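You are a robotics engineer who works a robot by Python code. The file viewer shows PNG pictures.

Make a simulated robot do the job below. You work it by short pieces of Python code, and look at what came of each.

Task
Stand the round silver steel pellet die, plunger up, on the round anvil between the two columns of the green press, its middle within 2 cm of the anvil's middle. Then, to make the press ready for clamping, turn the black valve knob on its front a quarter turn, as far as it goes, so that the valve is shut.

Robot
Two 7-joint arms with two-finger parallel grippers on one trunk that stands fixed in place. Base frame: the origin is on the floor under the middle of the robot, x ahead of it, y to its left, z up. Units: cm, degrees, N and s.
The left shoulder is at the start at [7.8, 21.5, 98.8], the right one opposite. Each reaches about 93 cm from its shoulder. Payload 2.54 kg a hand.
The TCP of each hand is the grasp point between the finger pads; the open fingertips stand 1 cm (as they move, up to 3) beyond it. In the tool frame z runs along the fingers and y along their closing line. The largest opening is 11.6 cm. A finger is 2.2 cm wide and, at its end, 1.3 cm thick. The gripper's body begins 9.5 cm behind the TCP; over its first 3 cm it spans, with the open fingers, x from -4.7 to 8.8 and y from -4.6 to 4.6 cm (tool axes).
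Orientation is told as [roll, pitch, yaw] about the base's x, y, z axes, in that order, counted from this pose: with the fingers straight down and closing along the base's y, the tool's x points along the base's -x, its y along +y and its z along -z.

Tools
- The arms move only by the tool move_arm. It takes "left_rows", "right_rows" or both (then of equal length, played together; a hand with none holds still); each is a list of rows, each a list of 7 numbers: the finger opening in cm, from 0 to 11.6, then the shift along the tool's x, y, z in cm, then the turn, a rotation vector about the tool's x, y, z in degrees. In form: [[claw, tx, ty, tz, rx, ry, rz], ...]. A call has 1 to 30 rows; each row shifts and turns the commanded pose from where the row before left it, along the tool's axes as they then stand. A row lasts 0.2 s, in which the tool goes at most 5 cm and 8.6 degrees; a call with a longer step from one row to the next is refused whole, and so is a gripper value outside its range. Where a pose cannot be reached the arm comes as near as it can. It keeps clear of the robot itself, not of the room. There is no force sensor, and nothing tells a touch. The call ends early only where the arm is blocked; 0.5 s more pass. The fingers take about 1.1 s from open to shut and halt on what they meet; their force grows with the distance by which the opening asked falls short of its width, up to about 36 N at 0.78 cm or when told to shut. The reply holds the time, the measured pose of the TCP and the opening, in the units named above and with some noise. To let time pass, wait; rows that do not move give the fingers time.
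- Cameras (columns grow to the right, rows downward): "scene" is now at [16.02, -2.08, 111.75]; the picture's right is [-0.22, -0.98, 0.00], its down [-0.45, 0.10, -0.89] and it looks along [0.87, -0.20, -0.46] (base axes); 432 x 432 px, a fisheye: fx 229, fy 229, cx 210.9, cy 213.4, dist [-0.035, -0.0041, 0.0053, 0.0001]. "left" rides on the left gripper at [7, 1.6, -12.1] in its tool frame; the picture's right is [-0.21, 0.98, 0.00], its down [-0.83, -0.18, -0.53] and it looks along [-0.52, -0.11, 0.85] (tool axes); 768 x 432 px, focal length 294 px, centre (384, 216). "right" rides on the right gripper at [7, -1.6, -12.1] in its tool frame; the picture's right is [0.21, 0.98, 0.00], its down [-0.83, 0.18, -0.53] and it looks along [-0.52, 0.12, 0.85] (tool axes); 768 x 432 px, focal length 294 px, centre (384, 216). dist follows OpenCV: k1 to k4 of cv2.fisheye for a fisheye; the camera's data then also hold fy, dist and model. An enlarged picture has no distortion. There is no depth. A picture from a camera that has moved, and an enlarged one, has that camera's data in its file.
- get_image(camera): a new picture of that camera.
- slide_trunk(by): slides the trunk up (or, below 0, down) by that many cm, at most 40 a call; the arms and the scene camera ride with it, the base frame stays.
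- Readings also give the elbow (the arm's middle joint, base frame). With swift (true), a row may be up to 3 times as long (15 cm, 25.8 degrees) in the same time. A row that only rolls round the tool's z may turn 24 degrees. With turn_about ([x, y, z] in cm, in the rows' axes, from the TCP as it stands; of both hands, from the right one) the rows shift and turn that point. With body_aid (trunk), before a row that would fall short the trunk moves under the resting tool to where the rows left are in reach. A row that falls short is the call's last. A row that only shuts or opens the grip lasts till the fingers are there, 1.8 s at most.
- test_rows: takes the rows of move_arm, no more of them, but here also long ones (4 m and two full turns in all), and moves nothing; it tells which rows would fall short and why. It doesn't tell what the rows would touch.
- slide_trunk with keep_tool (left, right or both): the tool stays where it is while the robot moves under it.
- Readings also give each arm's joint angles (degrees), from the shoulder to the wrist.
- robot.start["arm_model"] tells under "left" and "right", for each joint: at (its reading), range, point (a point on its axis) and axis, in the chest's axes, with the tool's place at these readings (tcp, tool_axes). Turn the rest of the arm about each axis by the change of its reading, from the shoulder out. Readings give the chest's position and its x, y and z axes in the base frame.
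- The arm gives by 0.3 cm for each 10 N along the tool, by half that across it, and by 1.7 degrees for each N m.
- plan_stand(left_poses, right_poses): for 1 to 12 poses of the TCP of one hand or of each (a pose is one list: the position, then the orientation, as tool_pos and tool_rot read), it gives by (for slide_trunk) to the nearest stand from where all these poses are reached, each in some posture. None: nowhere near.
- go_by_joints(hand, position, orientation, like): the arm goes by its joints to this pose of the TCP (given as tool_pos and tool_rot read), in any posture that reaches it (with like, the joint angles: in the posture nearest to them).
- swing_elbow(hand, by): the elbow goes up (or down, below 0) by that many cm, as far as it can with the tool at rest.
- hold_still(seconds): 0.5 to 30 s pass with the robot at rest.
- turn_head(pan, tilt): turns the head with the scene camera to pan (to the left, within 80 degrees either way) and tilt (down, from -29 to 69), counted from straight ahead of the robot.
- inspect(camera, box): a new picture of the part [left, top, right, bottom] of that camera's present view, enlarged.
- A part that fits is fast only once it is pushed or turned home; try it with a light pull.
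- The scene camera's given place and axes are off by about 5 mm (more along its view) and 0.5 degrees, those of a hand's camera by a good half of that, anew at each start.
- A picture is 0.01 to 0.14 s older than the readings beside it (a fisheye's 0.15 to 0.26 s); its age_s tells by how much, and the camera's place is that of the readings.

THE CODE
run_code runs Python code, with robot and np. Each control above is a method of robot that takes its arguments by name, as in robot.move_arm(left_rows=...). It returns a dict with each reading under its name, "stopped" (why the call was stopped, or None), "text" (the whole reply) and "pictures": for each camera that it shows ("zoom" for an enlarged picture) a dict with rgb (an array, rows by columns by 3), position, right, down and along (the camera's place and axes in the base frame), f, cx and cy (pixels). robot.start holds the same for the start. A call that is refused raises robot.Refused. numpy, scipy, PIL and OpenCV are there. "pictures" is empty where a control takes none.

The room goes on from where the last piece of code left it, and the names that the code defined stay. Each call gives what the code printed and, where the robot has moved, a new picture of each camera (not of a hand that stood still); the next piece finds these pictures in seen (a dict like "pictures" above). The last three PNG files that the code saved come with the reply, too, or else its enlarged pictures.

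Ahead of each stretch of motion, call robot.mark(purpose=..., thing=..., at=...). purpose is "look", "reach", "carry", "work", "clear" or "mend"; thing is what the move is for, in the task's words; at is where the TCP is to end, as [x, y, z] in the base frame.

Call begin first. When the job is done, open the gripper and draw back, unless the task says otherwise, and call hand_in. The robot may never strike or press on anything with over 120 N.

Request:
begin()

```text
The code runs in /workdir/runs/start0.
t: 0.0
left_tool_pos: [46.09, 14.14, 120.97]
left_tool_rot: [0.0, 0.0, 0.0]
left_finger_gap: 11.63
left_joint angles: [155.4, 21.8, -119.2, 66.2, -35.7, 115.2, -139.2]
left_elbow: [22.37, 33.13, 128.84]
right_tool_pos: [42.19, -23.17, 121.02]
right_tool_rot: [0.0, 0.1, 0.0]
right_finger_gap: 11.6
right_joint angles: [166.9, 30.9, -132.3, 75.0, -33.9, 115.2, -148.0]
right_elbow: [16.11, -38.15, 128.65]
trunk travel left (down, up): [-22.5, 6.4]
chest position: [4.69, -0.08, 98.83]
chest axes: [[1.0, 0.0, 0.0], [0.0, 1.0, 0.0], [0.0, 0.0, 1.0]]
head pan, tilt: [-12.7, 27.4]
at 0 s; pictures: scene, right, left
```

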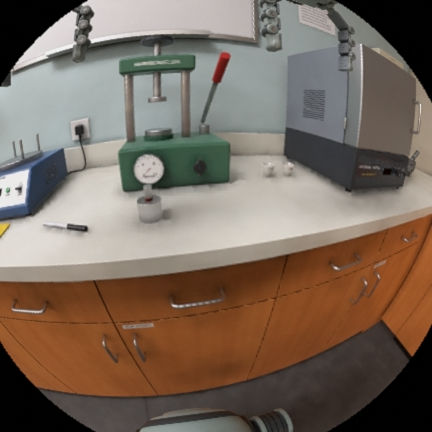

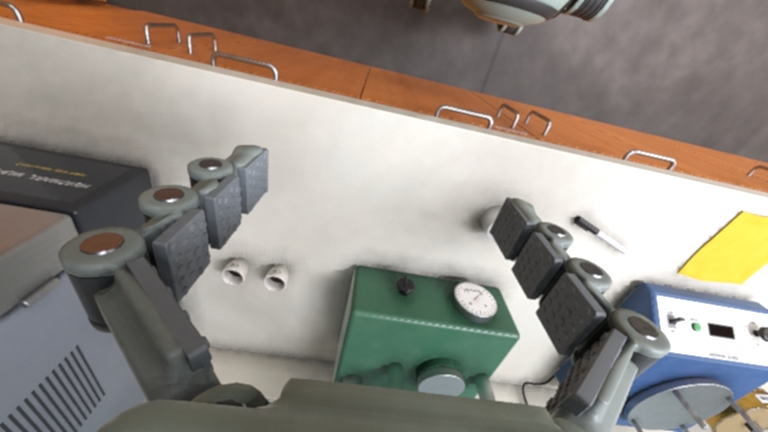

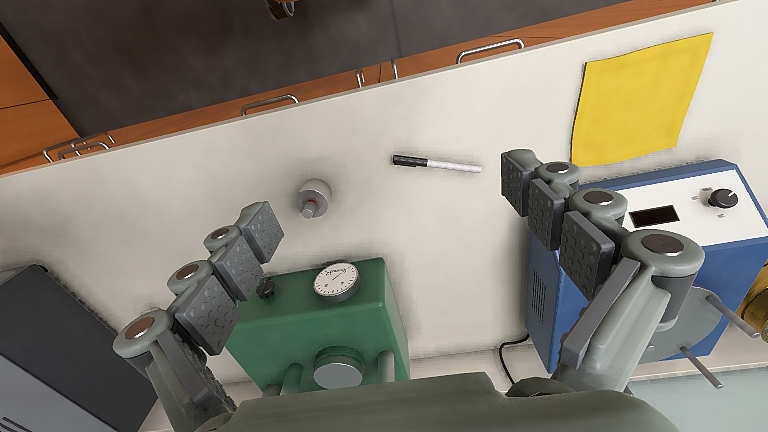

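```python
import json
from PIL import Image
s=robot.start
print(s.keys())
for k,v in s['pictures'].items():
    print(k,{a:b for a,b in v.items() if a!='rgb'})
print(s['arm_model'])
Z={}
Z['s1']=robot.inspect(camera='scene',box=[100,30,260,230])['pictures']['zoom']
Z['s2']=robot.inspect(camera='scene',box=[115,150,190,230])['pictures']['zoom']
Z['s3']=robot.inspect(camera='scene',box=[115,80,215,180])['pictures']['zoom']
for k,v in Z.items():
    print(k,v['rgb'].shape,{a:b for a,b in v.items() if a!='rgb'})
```

```text
dict_keys(['stopped', 'text', 't', 'left_tool_pos', 'left_tool_rot', 'left_finger_gap', 'left_joint angles', 'left_elbow', 'right_tool_pos', 'right_tool_rot', 'right_finger_gap', 'right_joint angles', 'right_elbow', 'trunk travel left (down, up)', 'chest position', 'chest axes', 'head pan, tilt', 'pictures', 'arm_model'])
scene {'position': array([ 16.02,  -2.08, 111.75]), 'right': array([-0.2204, -0.9754,  0.    ]), 'down': array([-0.4494,  0.1016, -0.8876]), 'along': array([ 0.8657, -0.1957, -0.4607]), 'f': 229.0, 'cx': 210.9, 'cy': 213.4, 'fy': 229.0, 'dist': array([-0.035 , -0.0041,  0.0053,  0.0001]), 'model': 'fisheye', 'age_s': 0.167}
right {'position': array([ 35.15, -24.83, 132.99]), 'right': array([-0.2164,  0.9763,  0.    ]), 'down': array([0.8257, 0.183 , 0.5336]), 'along': array([ 0.5209,  0.1155, -0.8457]), 'f': 293.5, 'cx': 384.0, 'cy': 216.0, 'age_s': 0.035}
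left {'position': array([ 39.08,  15.77, 132.99]), 'right': array([2.148e-01, 9.767e-01, 6.000e-04]), 'down': array([ 0.826 , -0.182 ,  0.5335]), 'along': array([ 0.5212, -0.1141, -0.8457]), 'f': 293.5, 'cx': 384.0, 'cy': 216.0, 'age_s': 0.04}
{'left': {'at': [155.41, 21.84, -119.2, 66.17, -35.71, 115.16, -139.24], 'range': [[-66.0, 170.0], [-23.0, 147.0], [-147.0, 147.0], [2.0, 144.0], [-164.0, 164.0], [-115.0, 115.0], [-172.0, 172.0]], 'point': [[3.0, 15.06, 0.0], [3.0, 21.5, 0.0], [7.06, 25.41, 8.86], [17.68, 32.9, 29.73], [25.38, 27.81, 35.82], [41.23, 14.14, 45.66], [41.23, 14.14, 40.16]], 'axis': [[0.0, -1.0, 0.0], [-0.9093, 0.0, 0.4162], [-0.3863, -0.372, -0.844], [0.7182, 0.4529, -0.5283], [-0.6855, 0.5909, -0.4254], [0.6529, 0.7574, 0.0], [-0.0002, 0.0002, 1.0]], 'slides': [False, False, False, False, False, False, False], 'tcp': [41.23, 14.14, 22.16], 'tool_axes': [[-1.0, 0.0, -0.0002], [0.0, 1.0, -0.0002], [0.0002, -0.0002, -1.0]]}, 'right': {'at': [166.86, 30.9, -132.33, 75.02, -33.86, 115.16, -147.97], 'range': [[-66.0, 170.0], [-23.0, 147.0], [-147.0, 147.0], [2.0, 144.0], [-164.0, 164.0], [-115.0, 115.0], [-172.0, 172.0]], 'point': [[3.0, -15.06, 0.0], [3.0, -21.5, 0.0], [5.05, -26.89, 8.77], [11.31, -38.2, 29.68], [19.66, -34.3, 35.81], [37.39, -23.2, 45.64], [37.39, -23.2, 40.14]], 'axis': [[0.0, -1.0, 0.0], [0.9738, 0.0, -0.2274], [0.1951, -0.5135, 0.8356], [-0.6413, 0.5778, 0.5048], [0.7673, 0.4801, 0.4252], [-0.5307, 0.8476, 0.0006], [-0.0003, 0.0006, -1.0]], 'slides': [False, False, False, False, False, False, False], 'tcp': [37.39, -23.19, 22.14], 'tool_axes': [[-1.0, -0.0003, 0.0003], [-0.0003, 1.0, 0.0006], [-0.0003, 0.0006, -1.0]]}}
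s1 (432, 432, 3) {'position': array([ 16.02,  -2.08, 111.75]), 'right': array([-0.2204, -0.9754,  0.    ]), 'down': array([-0.4494,  0.1016, -0.8876]), 'along': array([ 0.8657, -0.1957, -0.4607]), 'f': 327.5, 'cx': 290.3, 'cy': 405.7, 'age_s': 0.167}
s2 (432, 432, 3) {'position': array([ 16.02,  -2.08, 111.75]), 'right': array([-0.2204, -0.9754,  0.    ]), 'down': array([-0.4494,  0.1016, -0.8876]), 'along': array([ 0.8657, -0.1957, -0.4607]), 'f': 1126.3, 'cx': 528.3, 'cy': 344.2, 'age_s': 0.167}
s3 (432, 432, 3) {'position': array([ 16.02,  -2.08, 111.75]), 'right': array([-0.2204, -0.9754,  0.    ]), 'down': array([-0.4494,  0.1016, -0.8876]), 'along': array([ 0.8657, -0.1957, -0.4607]), 'f': 742.2, 'cx': 402.5, 'cy': 540.7, 'age_s': 0.167}
at 0 s; pictures: 002_zoom.png, 003_zoom.png, 004_zoom.png
```

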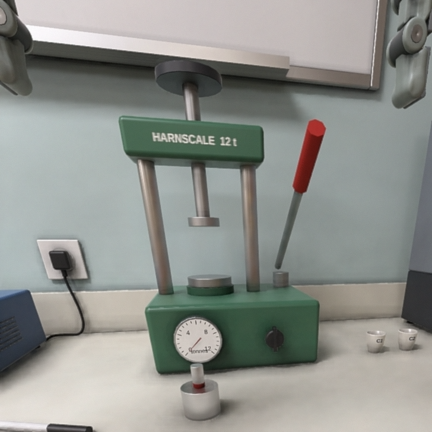

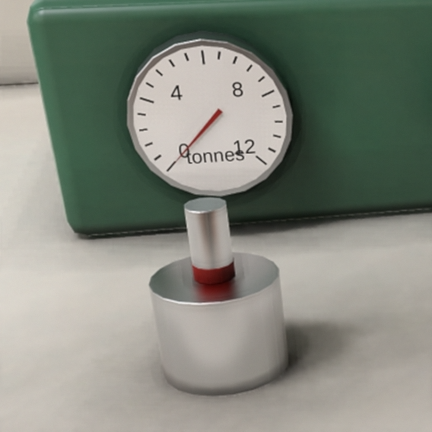

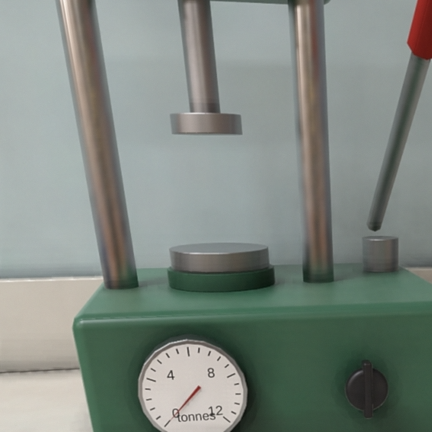

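```python
Z['l1']=robot.inspect(camera='left',box=[260,160,388,232])['pictures']['zoom']
Z['l2']=robot.inspect(camera='left',box=[220,250,440,410])['pictures']['zoom']
Z['r1']=robot.inspect(camera='right',box=[320,245,540,405])['pictures']['zoom']
for k in ['l1','l2','r1']:
    v=Z[k];print(k,v['rgb'].shape,{a:b for a,b in v.items() if a!='rgb'})
```

```text
l1 (432, 768, 3) {'position': array([ 39.08,  15.77, 132.99]), 'right': array([2.148e-01, 9.767e-01, 6.000e-04]), 'down': array([ 0.826 , -0.182 ,  0.5335]), 'along': array([ 0.5212, -0.1141, -0.8457]), 'f': 1761.0, 'cx': 744.0, 'cy': 336.0, 'age_s': 0.04}
l2 (432, 768, 3) {'position': array([ 39.08,  15.77, 132.99]), 'right': array([2.148e-01, 9.767e-01, 6.000e-04]), 'down': array([ 0.826 , -0.182 ,  0.5335]), 'along': array([ 0.5212, -0.1141, -0.8457]), 'f': 792.4, 'cx': 529.8, 'cy': -91.8, 'age_s': 0.04}
r1 (432, 768, 3) {'position': array([ 35.15, -24.83, 132.99]), 'right': array([-0.2164,  0.9763,  0.    ]), 'down': array([0.8257, 0.183 , 0.5336]), 'along': array([ 0.5209,  0.1155, -0.8457]), 'f': 792.4, 'cx': 259.8, 'cy': -78.3, 'age_s': 0.035}
at 0 s; pictures: 005_zoom.png, 006_zoom.png, 007_zoom.png
```

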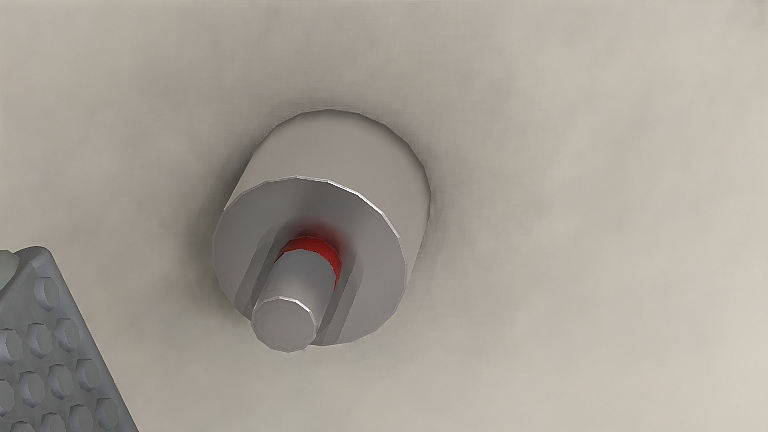

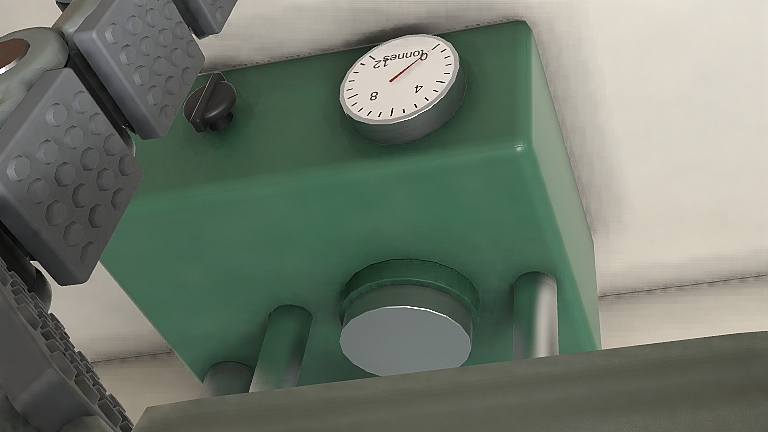

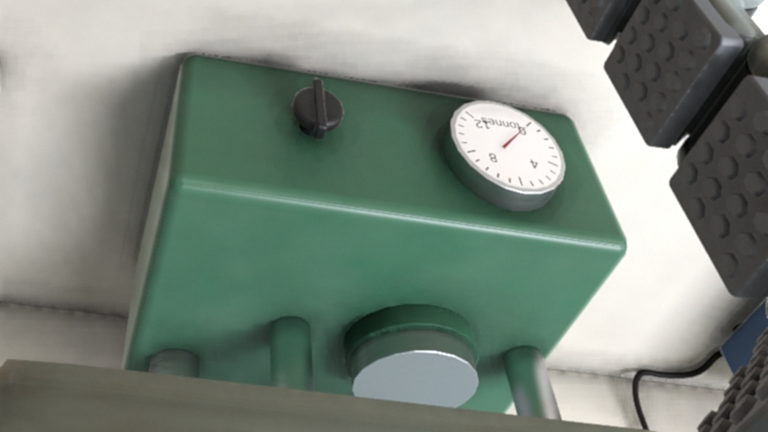

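```python
Z['l3']=robot.inspect(camera='left',box=[234,270,298,306])['pictures']['zoom']
Z['r2']=robot.inspect(camera='right',box=[374,268,438,304])['pictures']['zoom']
Z['s4']=robot.inspect(camera='scene',box=[180,148,220,188])['pictures']['zoom']
for k in ['l3','r2','s4']:
    v=Z[k];print(k,v['rgb'].shape,{a:b for a,b in v.items() if a!='rgb'})
def ray(p,u,v):
    d=p['along']+p['right']*(u-p['cx'])/p['f']+p['down']*(v-p['cy'])/p['f']
    return np.array(p['position'],float),d/np.linalg.norm(d)
def tri(*obs):
    A=np.zeros((3,3));b=np.zeros(3);R=[]
    for p,u,v in obs:
        o,d=ray(Z[p] if isinstance(p,str) else p,u,v);M=np.eye(3)-np.outer(d,d);A+=M;b+=M@o;R.append((o,M))
    x=np.linalg.solve(A,b)
    return x.round(2),[round(float(np.linalg.norm(M@(x-o))),2) for o,M in R]
def proj(p,X):
    p=Z[p] if isinstance(p,str) else p
    d=np.array(X,float)-p['position'];z=d@p['along']
    return np.stack([p['cx']+p['f']*(d@p['right'])/z,p['cy']+p['f']*(d@p['down'])/z],-1)
def onz(p,u,v,z):
    o,d=ray(Z[p] if isinstance(p,str) else p,u,v);return (o+d*(z-o[2])/d[2]).round(2)
print('plunger top',tri(('s2',205,205),('l1',284,324)))
print('body top',tri(('s2',214,278),('l1',310,261)))
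print('anvil top',tri(('s3',218,249),('l2',406,341),('r1',415,379)))
print('gauge',tri(('s2',220,111),('l2',391,80),('r1',504,147)))
print('corner TL',tri(('s3',79,320),('l2',520,148),('r1',623,247)))
```

```text
l3 (432, 768, 3) {'position': array([ 39.08,  15.77, 132.99]), 'right': array([2.148e-01, 9.767e-01, 6.000e-04]), 'down': array([ 0.826 , -0.182 ,  0.5335]), 'along': array([ 0.5212, -0.1141, -0.8457]), 'f': 3521.9, 'cx': 1800.0, 'cy': -648.0, 'age_s': 0.04}
r2 (432, 768, 3) {'position': array([ 35.15, -24.83, 132.99]), 'right': array([-0.2164,  0.9763,  0.    ]), 'down': array([0.8257, 0.183 , 0.5336]), 'along': array([ 0.5209,  0.1155, -0.8457]), 'f': 3521.9, 'cx': 120.0, 'cy': -624.0, 'age_s': 0.035}
s4 (432, 432, 3) {'position': array([ 16.02,  -2.08, 111.75]), 'right': array([-0.2204, -0.9754,  0.    ]), 'down': array([-0.4494,  0.1016, -0.8876]), 'along': array([ 0.8657, -0.1957, -0.4607]), 'f': 1611.6, 'cx': 295.6, 'cy': 544.3, 'age_s': 0.167}
plunger top (array([58.37,  0.62, 96.91]), [0.45, 0.45])
body top (array([58.34,  0.64, 93.9 ]), [0.48, 0.48])
anvil top (array([ 86.47,  -2.36, 104.55]), [0.72, 0.56, 0.54])
gauge (array([7.161e+01, 9.000e-02, 9.667e+01]), [0.57, 0.48, 0.38])
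corner TL (array([ 74.  ,   7.87, 101.38]), [0.59, 0.55, 0.38])
at 0 s; pictures: 008_zoom.png, 009_zoom.png, 010_zoom.png
```

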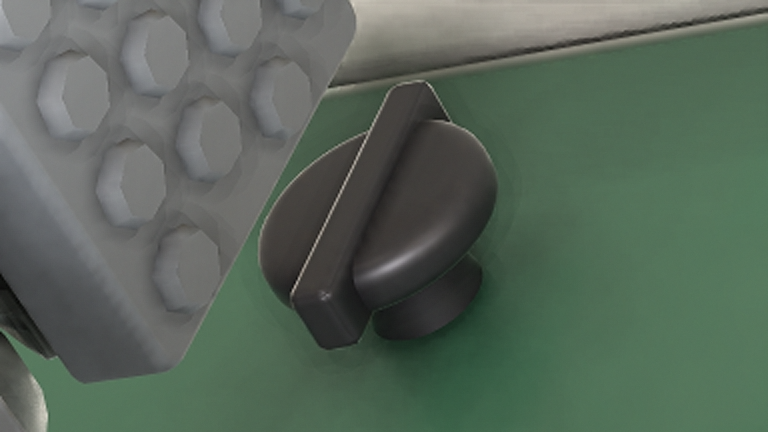

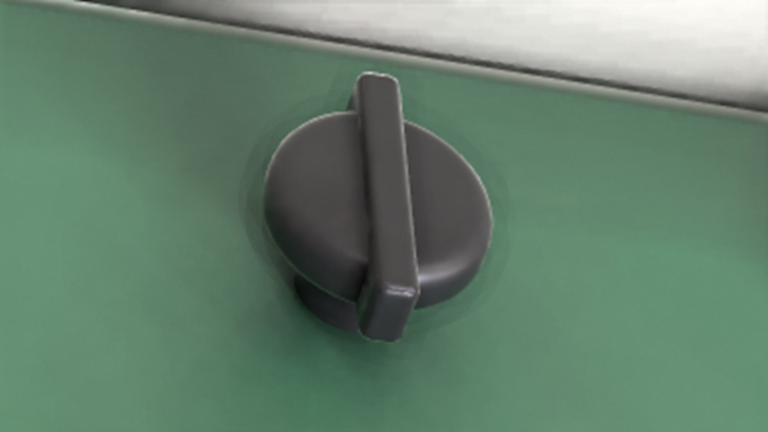

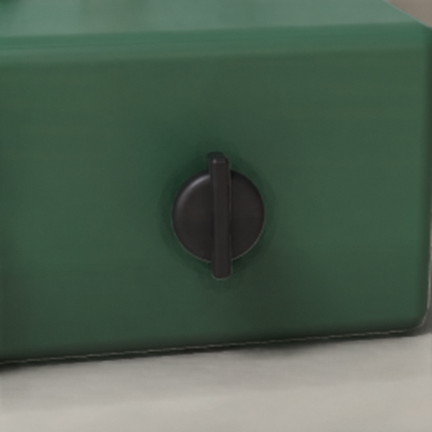

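```python
from scipy.optimize import least_squares
from scipy.spatial.transform import Rotation as Rot
pts={
'plunger':[('s2',205,205),('l1',284,324)],
'bodytop':[('s2',214,278),('l1',310,261)],
'anvil':[('s3',218,249),('l2',406,341),('r1',415,379)],
'gauge':[('s2',220,111),('l2',391,80),('r1',504,147)],
'ribtop':[('s4',218,158),('l3',312,296),('r2',397,289)],
'ribbot':[('s4',222,277),('l3',409,85),('r2',377,76)],
'TL':[('s3',79,320),('l2',520,148),('r1',623,247)],
'TR':[('s4',426,27),('r1',180,183)],
'BR':[('s4',420,331),('r1',190,55)],
'BL':[('s2',78,236),('l2',527,21),('r1',570,116)],
'colL':[('s3',121,284),('l2',535,284),('r1',523,358)],
'colR':[('s3',318,277),('l2',291,316),('r1',290,329)],
}
for k,o in pts.items(): print(k,tri(*o), tri(*[x for x in o if x[0][0]!='s']) if len(o)==3 else '')
names=list(pts)
def adj(p,e):
    R=Rot.from_rotvec(np.radians(e[3:])).as_matrix()
    q=dict(p);q['position']=p['position']+e[:3]
    for a in['right','down','along']:q[a]=R@p[a]
    return q
def res(x):
    E={'s':x[:6],'l':x[6:12],'r':x[12:18]};P=x[18:].reshape(-1,3);r=[]
    r+=list(E['s']/0.5)+list(E['l']/0.3)+list(E['r']/0.3)
    for n,X in zip(names,P):
        for p,u,v in pts[n]:
            q=adj(Z[p],E[p[0]]);r+=list((proj(q,X)-[u,v])/q['f']*60/(0.06 if n in('gauge','ribtop','ribbot','plunger') else 0.2))
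    return np.array(r)
x0=np.r_[np.zeros(18),np.concatenate([tri(*pts[n])[0] for n in names])]
so=least_squares(res,x0);print(so.x[:18].reshape(3,6).round(2),so.cost)
P=dict(zip(names,so.x[18:].reshape(-1,3)))
for n in names:print(n,P[n].round(2))
E={'s':so.x[:6],'l':so.x[6:12],'r':so.x[12:18]}
```

```text
plunger (array([58.37,  0.62, 96.91]), [0.45, 0.45]) 
bodytop (array([58.34,  0.64, 93.9 ]), [0.48, 0.48]) 
anvil (array([ 86.47,  -2.36, 104.55]), [0.72, 0.56, 0.54]) (array([ 86.46,  -2.77, 104.55]), [0.39, 0.39])
gauge (array([7.161e+01, 9.000e-02, 9.667e+01]), [0.57, 0.48, 0.38]) (array([71.57, -0.24, 96.74]), [0.31, 0.31])
ribtop (array([ 71.34, -12.47,  97.81]), [0.65, 0.45, 0.48]) (array([ 71.3 , -12.85,  97.8 ]), [0.3, 0.3])
ribbot (array([ 71.34, -12.52,  93.52]), [0.66, 0.49, 0.48]) (array([ 71.27, -12.89,  93.57]), [0.34, 0.34])
TL (array([ 74.  ,   7.87, 101.38]), [0.59, 0.55, 0.38]) (array([ 73.95,   7.51, 101.48]), [0.35, 0.35])
TR (array([ 74.48, -20.67, 101.09]), [0.54, 0.54]) 
BR (array([ 74.82, -20.94,  89.24]), [0.48, 0.48]) 
BL (array([74.1 ,  8.17, 89.97]), [0.49, 0.61, 0.41]) (array([74.  ,  7.87, 90.17]), [0.44, 0.44])
colL (array([ 86.43,   6.1 , 101.96]), [0.68, 0.5, 0.39]) (array([ 86.37,   5.72, 102.02]), [0.27, 0.27])
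colR (array([ 86.55, -10.92, 101.97]), [0.73, 0.43, 0.49]) (array([ 86.56, -11.34, 101.93]), [0.25, 0.25])
[[-0.21 -0.47  0.16  0.13  0.11 -0.45]
 [-0.11  0.09 -0.11  0.1   0.11  0.03]
 [ 0.19  0.07  0.05 -0.03 -0.2  -0.04]] 4.441554014840601
plunger [58.49  0.27 96.62]
bodytop [58.46  0.3  93.58]
anvil [ 86.66  -2.69 104.49]
gauge [71.76 -0.15 96.6 ]
ribtop [ 71.45 -12.77  97.71]
ribbot [ 71.47 -12.82  93.4 ]
TL [ 74.17   7.62 101.35]
TR [ 74.16 -21.11 101.37]
BR [ 74.69 -21.38  89.47]
BL [74.31  7.96 89.87]
colL [ 86.61   5.83 101.92]
colR [ 86.73 -11.26 101.87]
at 0 s; pictures: none, as the robot has not moved
```

```python
import cv2
ZA={k:adj(v,E[k[0]]) for k,v in Z.items()}
def circ(c,r,ax='z',n=60):
    t=np.linspace(0,2*np.pi,n);c=np.array(c,float)
    if ax=='z':return c+np.c_[r*np.cos(t),r*np.sin(t),0*t]
    return c+np.c_[0*t,r*np.cos(t),r*np.sin(t)]
def draw(p,curves,sc=1):
    im=cv2.resize(np.ascontiguousarray(p['rgb']),None,fx=sc,fy=sc,interpolation=cv2.INTER_CUBIC)
    for c in curves:
        uv=(proj(p,c)+0.5)*sc-0.5
        cv2.polylines(im,[(uv*16).astype(np.int32)],False,(255,255,0),1,cv2.LINE_AA,4)
    return im
def onx(p,u,v,x):
    o,d=ray(p,u,v);return (o+d*(x-o[0])/d[0]).round(2)
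die=[circ([58.47,.3,93.6],2.5),circ([58.47,.3,89.6],2.5),circ([58.47,.3,96.6],.8)]
Image.fromarray(np.hstack([draw(ZA['l1'],die),draw(ZA['s2'],die)])).save('a.png')
kn=[circ([71.9,-12.8,95.55],1.7,'x'),circ([72.7,-12.8,95.55],1.7,'x'),circ([74.1,-12.8,95.55],.9,'x')]
Image.fromarray(np.hstack([draw(ZA['l3'],kn),draw(ZA['r2'],kn),draw(ZA['s4'],kn)])).save('b.png')
an=[circ([86.66,-2.7,104.5],4.25)]
Image.fromarray(np.hstack([draw(ZA['l2'],an),draw(ZA['r1'],an),draw(ZA['s3'],an)])).save('c.png')
print('platen L,R bottom',onx(ZA['s3'],171,133,86.66),onx(ZA['s3'],242,133,86.66))
print('col top',onx(ZA['s1'],146,162,86.66),onx(ZA['s1'],248,166,86.66))
for x in (82,83,84):print('beam front bottom',onx(ZA['s1'],125,153,x),onx(ZA['s1'],263,160,x))
print('col w',onx(ZA['s3'],104,284,86.66),onx(ZA['s3'],138,284,86.66),onx(ZA['s3'],303,277,86.66),onx(ZA['s3'],333,277,86.66))
print('rib back',tri((ZA['l3'],340,345),(ZA['r2'],380,340)),tri((ZA['l3'],312,296),(ZA['r2'],397,289)))
L=adj(s['pictures']['left'],E['l']);R_=adj(s['pictures']['right'],E['r'])
print('cloth',tri((L,586,62),(R_,743,211)),tri((L,573,165),(R_,679,272)))
print('edge',onz(L,200,128,89.6),onz(L,600,30,89.6),onz(R_,200,69,89.6),onz(R_,600,157,89.6))
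print('cups',onz(R_,234,272,92),onz(R_,275,280,92))
```

```text
platen L,R bottom [8.6660e+01 6.0000e-02 1.1339e+02] [ 86.66  -5.59 113.41]
col top [ 86.66   5.52 122.69] [ 86.66 -11.48 122.71]
beam front bottom [ 82.    7.8 123. ] [ 82.   -13.43 122.89]
beam front bottom [ 83.     7.96 123.17] [ 83.   -13.6  123.06]
beam front bottom [ 84.     8.12 123.34] [ 84.   -13.76 123.22]
col w [ 86.66   7.22 101.99] [ 86.66   4.44 101.89] [ 86.66  -9.87 101.99] [ 86.66 -12.61 101.89]
rib back (array([ 72.43, -12.78,  97.75]), [0.02, 0.02]) (array([ 71.46, -12.78,  97.69]), [0.01, 0.01])
cloth (array([47.76, 40.77, 90.17]), [0.07, 0.07]) (array([62.41, 40.97, 89.91]), [0.09, 0.09])
edge [ 44.88 -12.92  89.6 ] [44.58 42.3  89.6 ] [ 44.97 -47.77  89.6 ] [44.44 11.57 89.6 ]
cups [ 79.17 -44.12  92.  ] [ 79.61 -36.52  92.  ]
at 0 s; pictures: a.png, b.png, c.png
```

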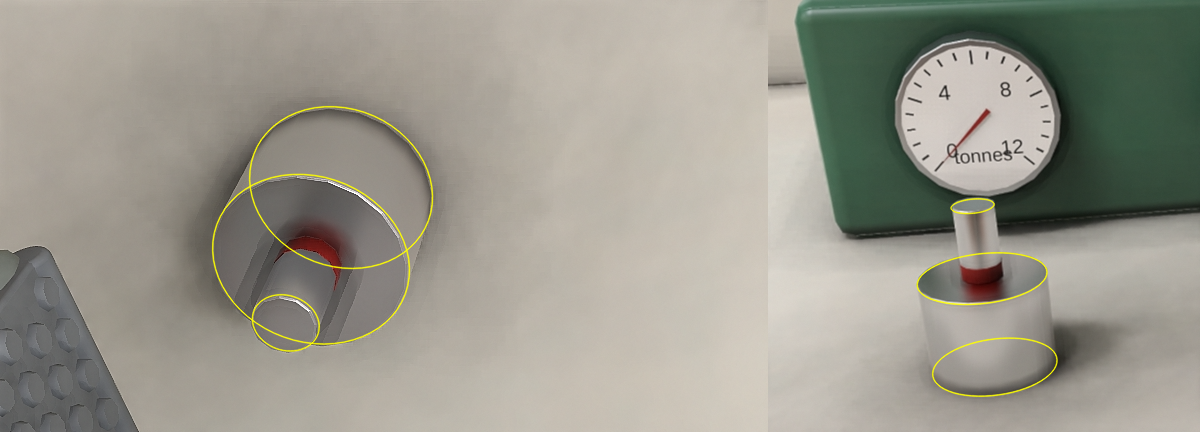

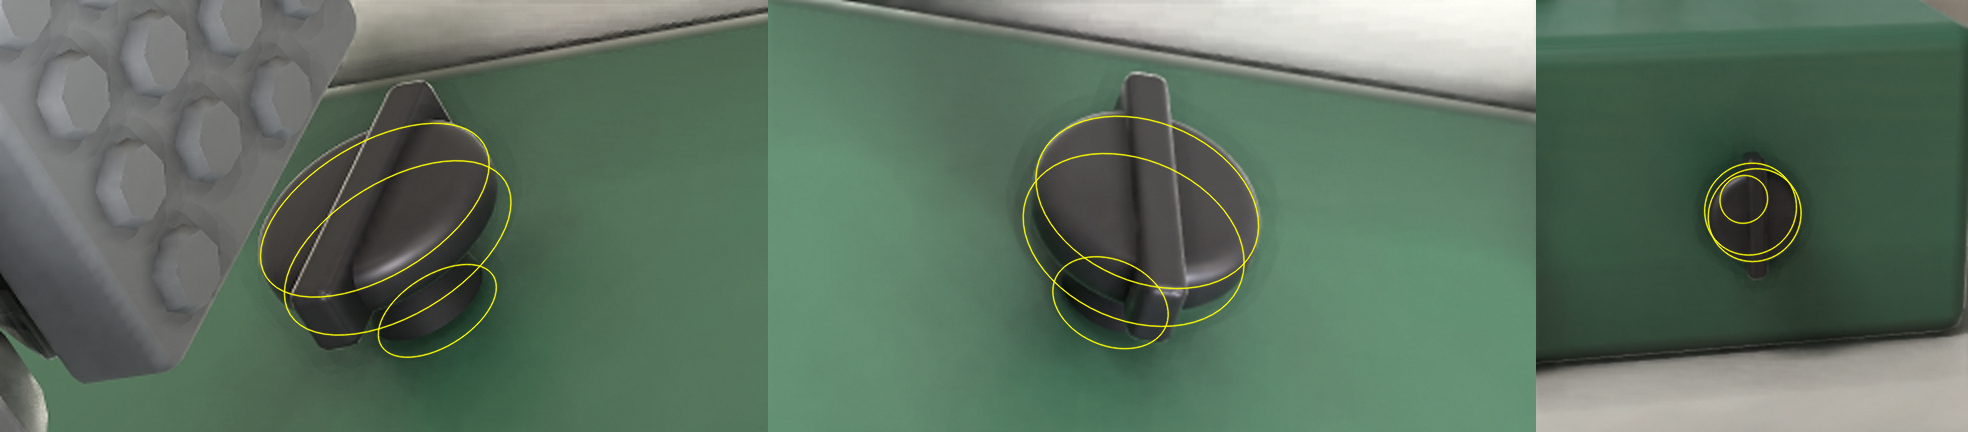

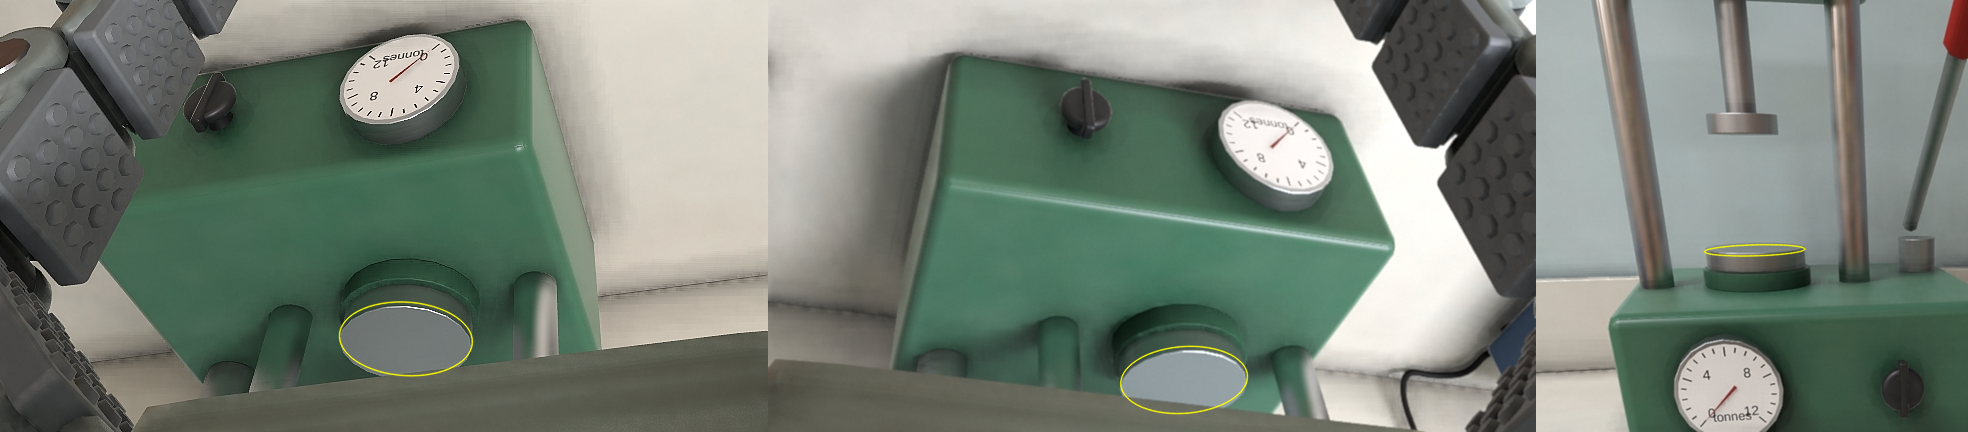

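```python
R0=np.diag([-1.,1,-1])
def R_of(rpy):return Rot.from_euler('xyz',rpy,degrees=True).as_matrix()@R0
def rpy_of(R):return Rot.from_matrix(R@R0.T).as_euler('xyz',degrees=True)
def rot(ax,a):return Rot.from_rotvec(np.array(ax,float)*np.radians(a)).as_matrix()
def Rh(tilt,yaw,roll=0):
    t,y=np.radians([tilt,yaw])
    z=np.array([np.cos(t)*np.cos(y),np.cos(t)*np.sin(y),-np.sin(t)]);x=np.array([np.sin(t)*np.cos(y),np.sin(t)*np.sin(y),np.cos(t)])
    return np.c_[x,np.cross(z,x),z]@rot([0,0,1],roll)
cmd={'p':np.array(s['right_tool_pos'],float),'R':R_of(s['right_tool_rot']),'g':11.6}
def mkrows(poses,c=None):
    c=c or cmd;p,R=c['p'],c['R'];rows=[]
    for q,Q,g in poses:
        rows.append([float(g),*map(float,R.T@(q-p)),*map(float,Rot.from_matrix(R.T@Q).as_rotvec(degrees=True))]);p,R=q,Q
    return rows
def stat(rows):
    a=np.array(rows);print(len(a),'rows; max step',np.linalg.norm(a[:,1:4],axis=1).max().round(2),np.linalg.norm(a[:,4:],axis=1).max().round(2))
def go(poses):
    global last
    last=robot.move_arm(right_rows=mkrows(poses))
    cmd['p'],cmd['R'],cmd['g']=poses[-1]
    show(last);return last
def show(r):
    Rm=R_of(r['right_tool_rot'])
    print('stopped',r['stopped'],'t',r['t'],'pos',r['right_tool_pos'],'err',(np.array(r['right_tool_pos'])-cmd['p']).round(2),'roterr(base)',Rot.from_matrix(Rm@cmd['R'].T).as_rotvec(degrees=True).round(2),'gap',r['right_finger_gap'])
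    print(r['right_joint angles'],'elbow',r['right_elbow'],'chest',r['chest position'],'left',r['left_tool_pos'])
def ease(n,a=0.2,b=None):
    b=a if b is None else b
    t=(np.arange(n)+.5)/n;v=np.minimum(1,np.minimum(t/a,(1-t)/b));return np.cumsum(v)/v.sum()
def bez(Ps,u):
    Ps=[np.array(p,float) for p in Ps]
    while len(Ps)>1:Ps=[a*(1-u)+b*u for a,b in zip(Ps,Ps[1:])]
    return Ps[0]
print(Rh(90,20,-160).round(2), cmd['R'].round(2))
TILT=22
Rg=Rh(TILT,20);G=np.array([58.47,.3,92.1])-0.7*Rg[:,2]
pre=G-7*Rg[:,2]
p0=cmd['p'].copy()
poses1=[(bez([p0,[44,-14,111],pre-5*Rg[:,2]+[0,0,2],pre],u),Rh(90+(TILT-90)*u,20,-160*(1-u)),11.6+(8.5-11.6)*u) for u in ease(27,.15,.2)]
r1=mkrows(poses1);stat(r1);print(pre,G)
print(robot.test_rows(right_rows=r1)['text'])
A=np.array([86.7,-2.7,107.3]);
print(robot.plan_stand(right_poses=[[*G,*rpy_of(Rg)],[*A,*rpy_of(Rh(TILT,10))],[70.5,-12.8,96,*rpy_of(Rh(15,0))],[70.5,-12.8,96,*rpy_of(rot([1,0,0],80)@Rh(15,0))]])['text'])
```

```text
[[-1.  0.  0.]
 [ 0.  1.  0.]
 [-0.  0. -1.]] [[-1.  0. -0.]
 [ 0.  1.  0.]
 [ 0.  0. -1.]]
27 rows; max step 1.9 7.8
[51.76123774 -2.14178977 94.98447077] [5.78601125e+01 7.80191116e-02 9.23622246e+01]
every row is in reach
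by: 0.0
at 0 s; pictures: scene
```

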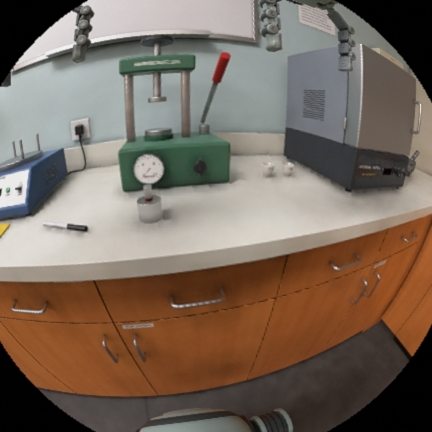

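```python
robot.mark(purpose='reach',thing='steel pellet die',at=[float(x) for x in G.round(1)])
go(poses1);
```

```text
stopped None t 6.2 pos [51.84, -2.31, 95.0] err [ 0.08 -0.17  0.02] roterr(base) [-0.07 -0.13 -0.18] gap 8.47
[127.5, 37.6, -114.7, 141.1, -145.1, 67.5, 105.3] elbow [31.2, -41.4, 115.8] chest [4.67, 0.13, 99.01] left [46.09, 14.15, 120.97]
at 6 s; pictures: scene, right
```

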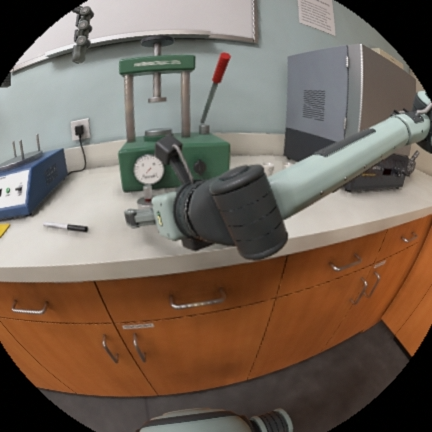

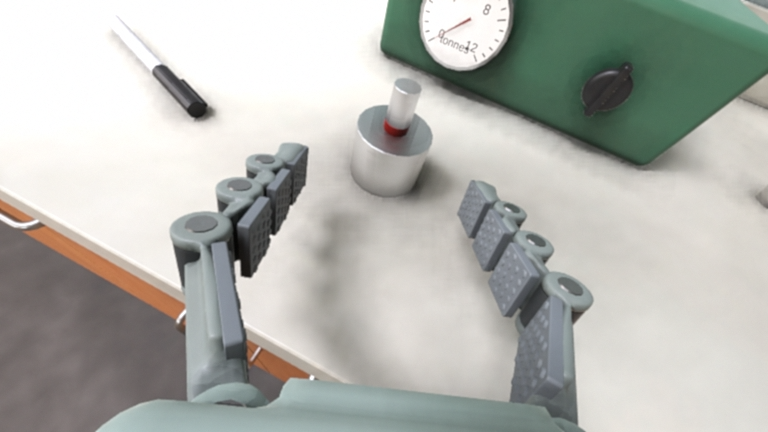

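```python
Z['r3']=robot.inspect(camera='right',box=[270,60,520,240])['pictures']['zoom']
Z['r4']=robot.inspect(camera='right',box=[544,54,672,126])['pictures']['zoom']
Z['l4']=robot.inspect(camera='left',box=[150,20,470,240])['pictures']['zoom']
die=[circ([58.47,.3,93.6],2.5),circ([58.47,.3,89.7],2.5),circ([58.47,.3,96.6],.8)]
kn=[circ([71.9,-12.8,95.55],1.7,'x'),circ([72.5,-12.8,95.55],1.7,'x'),circ([73.9,-12.8,95.55],.8,'x'),np.array([[71.45,-12.8,97.7],[71.45,-12.8,93.4]])]
Image.fromarray(draw(Z['r3'],die)).save('a.png')
Image.fromarray(draw(Z['r4'],kn)).save('b.png')
Image.fromarray(Z['l4']['rgb']).save('c.png')
pre_pic=seen['right']
```

```text
at 6 s; pictures: a.png, b.png, c.png
```

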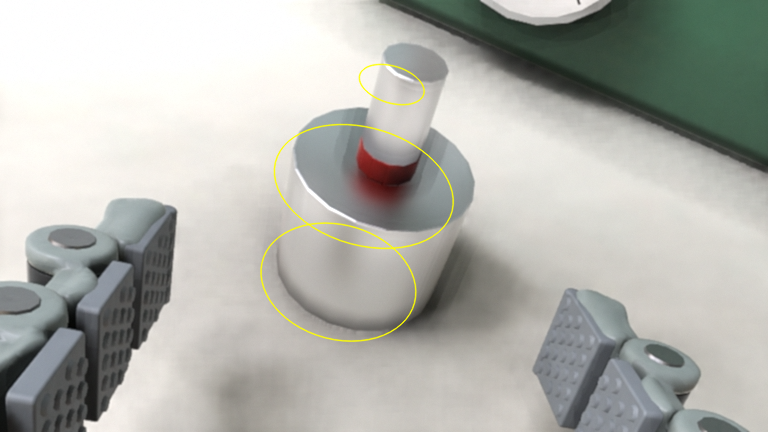

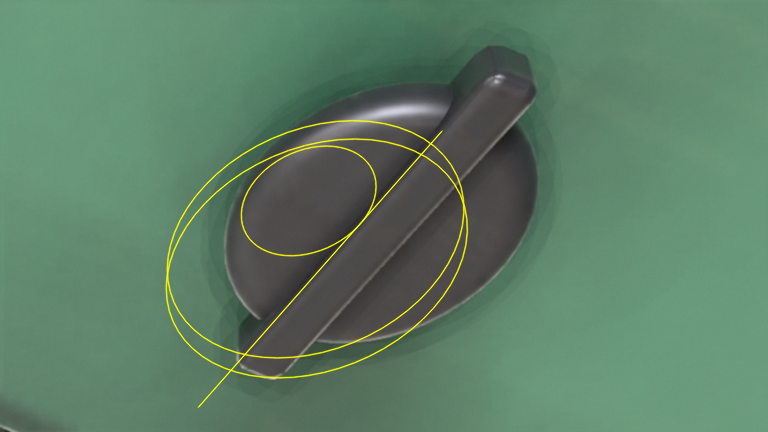

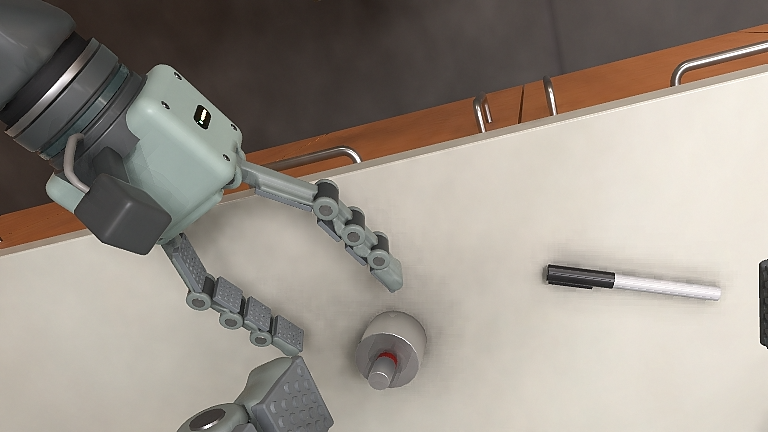

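```python
Z['r5']=pre_pic
for k in['r3','r4','l4']:print(k,{a:b for a,b in Z[k].items() if a!='rgb'})
pts['plunger']+= [('r3',415,62),('l4',378,381)]
pts['bodytop']+= [('r3',384,169)]
pts['ribtop']+=[('r4',514,89)]
pts['ribbot']+=[('r4',259,369)]
pts['gauge']+=[('r5',470,19)]
pts['BR']+=[('r5',645,163)]
pts['BL']+=[('r5',383,52)]
def adjc(p,e):
    B=np.c_[p['right'],p['down'],p['along']]
    q=dict(p);q['position']=p['position']+B@e[:3]
    B=B@Rot.from_rotvec(np.radians(e[3:])).as_matrix()
    q['right'],q['down'],q['along']=B.T
    return q
def fit(pts,verbose=True):
    names=list(pts)
    def res(x):
        E={'s':x[:6],'l':x[6:12],'r':x[12:18]};P=x[18:].reshape(-1,3);r=[]
        r+=list(E['s']/0.5)+list(E['l']/0.3)+list(E['r']/0.3)
        for n,X in zip(names,P):
            for p,u,v in pts[n]:
                q=adjc(Z[p],E[p[0]]);r+=list((proj(q,X)-[u,v])/q['f']*60/(0.08 if n in('gauge','ribtop','ribbot','plunger') else 0.25))
        return np.array(r)
    x0=np.r_[np.zeros(18),np.concatenate([tri(*pts[n])[0] for n in names])]
    so=least_squares(res,x0);print(so.x[:18].reshape(3,6).round(2),so.cost)
    P=dict(zip(names,so.x[18:].reshape(-1,3)));E={'s':so.x[:6],'l':so.x[6:12],'r':so.x[12:18]}
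    for n in names:print(n,P[n].round(2),[(p,(proj(adjc(Z[p],E[p[0]]),P[n])-[u,v]).round(0).tolist()) for p,u,v in pts[n]])
    return P,E
P,E=fit(pts)
```

```text
r3 {'position': array([ 43.22,  -3.6 , 105.97]), 'right': array([ 0.4054, -0.8916,  0.2018]), 'down': array([-0.6933, -0.4438, -0.5678]), 'along': array([ 0.5958,  0.0903, -0.7981]), 'f': 704.4, 'cx': 357.6, 'cy': 374.4, 'age_s': 0.041}
r4 {'position': array([ 43.22,  -3.6 , 105.97]), 'right': array([ 0.4054, -0.8916,  0.2018]), 'down': array([-0.6933, -0.4438, -0.5678]), 'along': array([ 0.5958,  0.0903, -0.7981]), 'f': 1761.0, 'cx': -960.0, 'cy': 972.0, 'age_s': 0.041}
l4 {'position': array([ 39.08,  15.77, 132.99]), 'right': array([2.148e-01, 9.767e-01, 5.000e-04]), 'down': array([ 0.826 , -0.1819,  0.5335]), 'along': array([ 0.5212, -0.1142, -0.8457]), 'f': 576.3, 'cx': 529.3, 'cy': 384.9, 'age_s': 0.046}
[[ 0.55 -0.29 -0.07  0.    0.61  0.16]
 [-0.08 -0.07 -0.    0.02 -0.12  0.06]
 [-0.13  0.22  0.12 -0.32 -0.17 -0.07]] 9.807991371834316
plunger [ 5.844e+01 -2.000e-02  9.690e+01] [('s2', [-0.0, -1.0]), ('l1', [-1.0, 0.0]), ('r3', [0.0, 0.0]), ('l4', [0.0, -0.0])]
bodytop [ 5.844e+01 -2.000e-02  9.378e+01] [('s2', [1.0, 1.0]), ('l1', [0.0, -1.0]), ('r3', [0.0, -0.0])]
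anvil [ 86.52  -3.01 104.74] [('s3', [1.0, 1.0]), ('l2', [-0.0, -1.0]), ('r1', [0.0, 2.0])]
gauge [71.72 -0.46 96.84] [('s2', [-1.0, 0.0]), ('l2', [0.0, 0.0]), ('r1', [0.0, -0.0]), ('r5', [0.0, 0.0])]
ribtop [ 71.37 -13.08  97.97] [('s4', [2.0, 2.0]), ('l3', [-2.0, 0.0]), ('r2', [-1.0, -2.0]), ('r4', [-1.0, -2.0])]
ribbot [ 71.38 -13.09  93.74] [('s4', [0.0, -1.0]), ('l3', [1.0, -0.0]), ('r2', [1.0, 1.0]), ('r4', [0.0, 1.0])]
TL [ 74.16   7.28 101.53] [('s3', [0.0, 0.0]), ('l2', [-0.0, -1.0]), ('r1', [-0.0, 1.0])]
TR [ 73.98 -21.33 101.72] [('s4', [1.0, 0.0]), ('r1', [0.0, 0.0])]
BR [ 74.24 -21.57  90.52] [('s4', [-1.0, -14.0]), ('r1', [0.0, 2.0]), ('r5', [-1.0, 1.0])]
BL [74.39  7.49 90.09] [('s2', [-0.0, -1.0]), ('l2', [-2.0, -1.0]), ('r1', [-3.0, 1.0]), ('r5', [-1.0, -0.0])]
colL [ 86.52   5.47 102.15] [('s3', [0.0, 0.0]), ('l2', [-0.0, 1.0]), ('r1', [0.0, -0.0])]
colR [ 86.54 -11.54 102.18] [('s3', [0.0, 1.0]), ('l2', [-0.0, 1.0]), ('r1', [1.0, -1.0])]
at 6 s; pictures: none, as the robot has not moved
```

```python
def C(k):return adjc(Z[k],E[k[0]])
def totool(p,r):
    Rm=R_of(r['right_tool_rot']);q=dict(p);q['position']=Rm.T@(p['position']-np.array(r['right_tool_pos']))
    for a in['right','down','along']:q[a]=Rm.T@p[a]
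    return q
def onax(p,u,v,i,val):
    o,d=ray(p,u,v);return (o+d*(val-o[i])/d[i]).round(2)
q=totool(C('r3'),last);print(q['position'])
for uv in[(567,290),(600,344),(533,368),(566,428)]:print('R',onax(q,*uv,1,4.24))
for uv in[(176,208),(145,251),(170,300),(140,349)]:print('L',onax(q,*uv,1,-4.24))
ql=totool(C('l4'),last)
for uv in[(391,292),(402,285),(304,331),(301,351),(326,207),(353,235),(378,260),(198,301),(231,322),(261,340)]:print(uv,onax(ql,*uv,0,1.1))
for uv in[(165,66),(240,130),(226,187),(158,246)]:print(uv,ray(ql,*uv))
die=[circ([58.44,0,93.85],2.5),circ([58.44,0,89.9],2.5),circ([58.44,0,96.9],.8)]
Image.fromarray(np.hstack([draw(C('r3'),die),draw(C('l1'),die)])).save('a.png')
```

```text
[  6.72189558  -1.76230959 -12.03331127]
R [1.02 4.24 2.23]
R [ 1.07  4.24 -0.25]
R [-1.13  4.24  2.31]
R [-0.84  4.24 -0.46]
L [ 1.44 -4.24  1.23]
L [ 1.54 -4.24 -1.14]
L [-0.69 -4.24  1.41]
L [-0.43 -4.24 -1.06]
(391, 292) [ 1.1  -4.46  2.14]
(402, 285) [ 1.1  -5.44  2.14]
(304, 331) [1.1  2.59 0.94]
(301, 351) [1.1  4.27 2.23]
(326, 207) [ 1.1  -5.92 -5.36]
(353, 235) [ 1.1  -5.75 -2.93]
(378, 260) [ 1.1  -5.63 -0.5 ]
(198, 301) [ 1.1   5.42 -5.31]
(231, 322) [ 1.1   5.46 -2.8 ]
(261, 340) [ 1.1   5.41 -0.38]
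(165, 66) (array([ 33.02538604, -21.22453671, -19.71309116]), array([-0.89199262,  0.43456199,  0.12451926]))
(240, 130) (array([ 33.02538604, -21.22453671, -19.71309116]), array([-0.8764016 ,  0.42216127,  0.2317328 ]))
(226, 187) (array([ 33.02538604, -21.22453671, -19.71309116]), array([-0.83322926,  0.48539762,  0.26479834]))
(158, 246) (array([ 33.02538604, -21.22453671, -19.71309116]), array([-0.76609177,  0.59268588,  0.24865005]))
at 6 s; pictures: a.png
```

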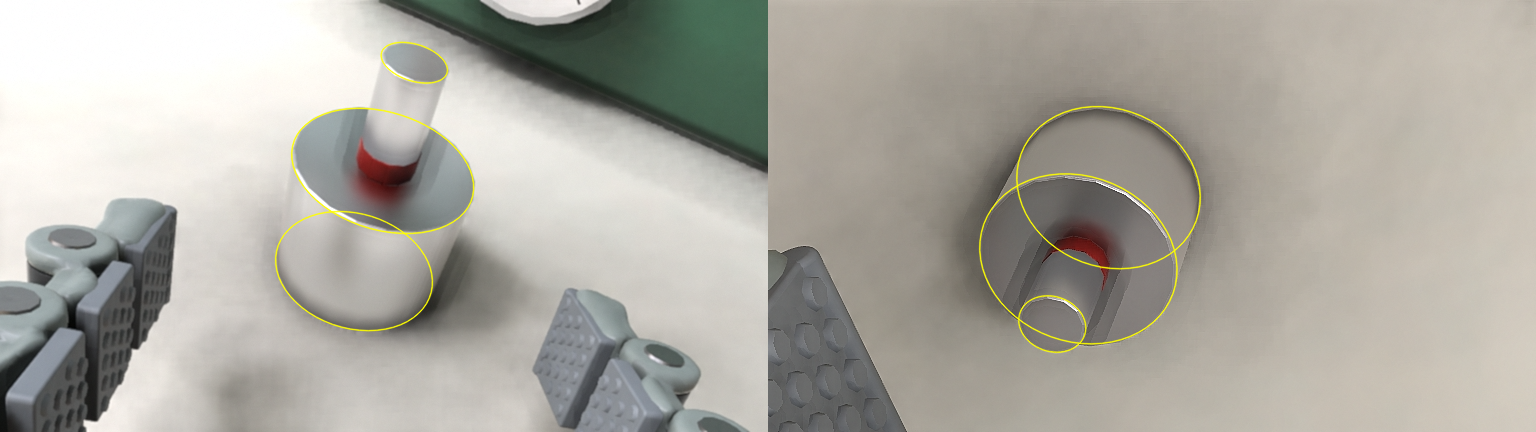

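```python
D0=np.array([58.44,0.0,89.9])
G=D0+[0,0,2.15]-1.1*Rg[:,2]+[-0.05,0.1,0]
p0=cmd['p'].copy()
poses=[(p0+(G-p0)*u,Rg,8.5-1.3*u) for u in ease(6,.3,.4)]+[(G,Rg,0.0)]
stat(mkrows(poses))
robot.mark(purpose='reach',thing='steel pellet die',at=[float(x) for x in G.round(1)])
go(poses);grip_r=last
Z['l5']=robot.inspect(camera='left',box=[230,120,390,230])['pictures']['zoom']
Z['r6']=robot.inspect(camera='right',box=[270,130,520,310])['pictures']['zoom']
```

```text
7 rows; max step 1.64 0.0
stopped None t 8.6 pos [57.48, -0.41, 92.44] err [ 0.05 -0.16 -0.02] roterr(base) [-0.21 -0.08 -0.36] gap 4.92
[121.4, 33.1, -116.9, 130.8, -150.7, 62.9, 104.8] elbow [33.83, -38.88, 113.79] chest [4.68, 0.02, 98.81] left [46.09, 14.13, 120.97]
at 9 s; pictures: scene, right, 020_zoom.png, 021_zoom.png
```

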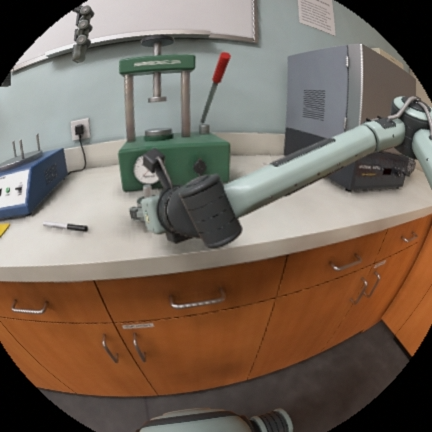

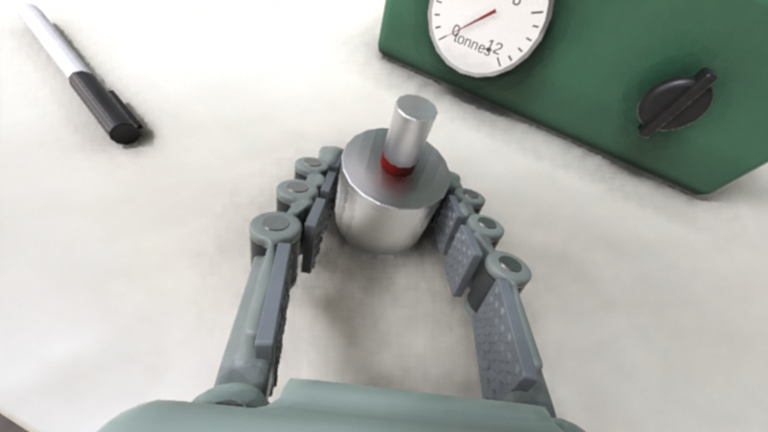

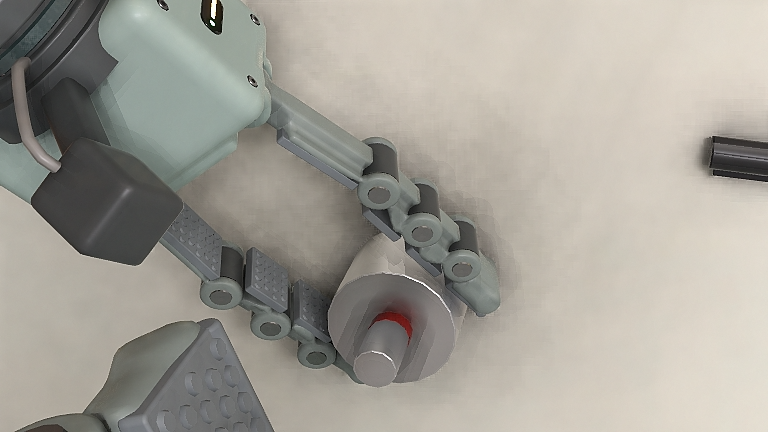

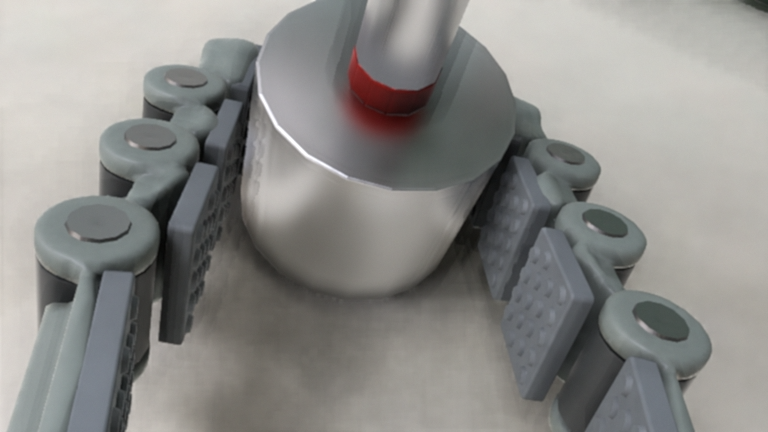

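```python
Rm=R_of(grip_r['right_tool_rot']);pm=np.array(grip_r['right_tool_pos'])
print('plunger top now',tri((C('l5'),374,369),(adjc(seen['right'],E['r']),416,107)))
Dt=Rg.T@(D0-G);print(Dt)
def pose_die(d,yaw,g=0.0,tilt=TILT):
    R=Rh(tilt,yaw);return (np.array(d,float)-R@Dt,R,g)
AN=np.array([86.52,-3.03,104.8])
S=np.array([78.0,-3.4,105.9])
poses=[pose_die(bez([D0,D0+[0,0,15],[61,-1.5,107.5],S],u),20-12*u) for u in ease(16,.25,.3)]
for p,R,g in poses:print((p+R@Dt).round(1),end=' ')
stat(mkrows(poses))
t=robot.test_rows(right_rows=mkrows(poses+[pose_die(AN,8)]))['text'];print(t)
if 'every row' in t:
    robot.mark(purpose='carry',thing='steel pellet die',at=[float(x) for x in pose_die(AN,8)[0].round(1)])
    go(poses)
    Z['l6']=robot.inspect(camera='left',box=[240,290,440,410])['pictures']['zoom']
    Z['s6']=robot.inspect(camera='scene',box=[120,80,200,160])['pictures']['zoom']
    Z['r7']=robot.inspect(camera='right',box=[240,10,560,270])['pictures']['zoom']
```

```text
plunger top now (array([58.46,  0.  , 96.81]), [0.04, 0.04])
[-1.98865683  0.11107027  1.91725601]
[58.4 -0.  90.4] [58.5 -0.  91.8] [58.5 -0.  93.9] [58.7 -0.1 96.6] [59.2 -0.3 99.2] [ 59.8  -0.5 101.3] [ 60.8  -0.7 103. ] [ 62.1  -1.1 104.4] [ 63.8  -1.4 105.3] [ 66.   -1.8 105.9] [ 68.6  -2.2 106.2] [ 71.5  -2.6 106.3] [ 74.2  -2.9 106.2] [ 76.2  -3.2 106.1] [ 77.5  -3.3 105.9] [ 78.   -3.4 105.9] 16 rows; max step 2.96 1.03
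every row is in reach
stopped None t 12.4 pos [77.08, -3.47, 108.29] err [ 0.12 -0.04 -0.17] roterr(base) [-0.05 -0.21 -0.19] gap 4.92
[126.9, 23.1, -112.9, 86.3, -120.2, 49.5, 75.1] elbow [34.22, -33.37, 117.85] chest [4.73, 0.02, 98.78] left [46.08, 14.15, 120.96]
at 12 s; pictures: scene, right, 025_zoom.png, 026_zoom.png, 027_zoom.png
```

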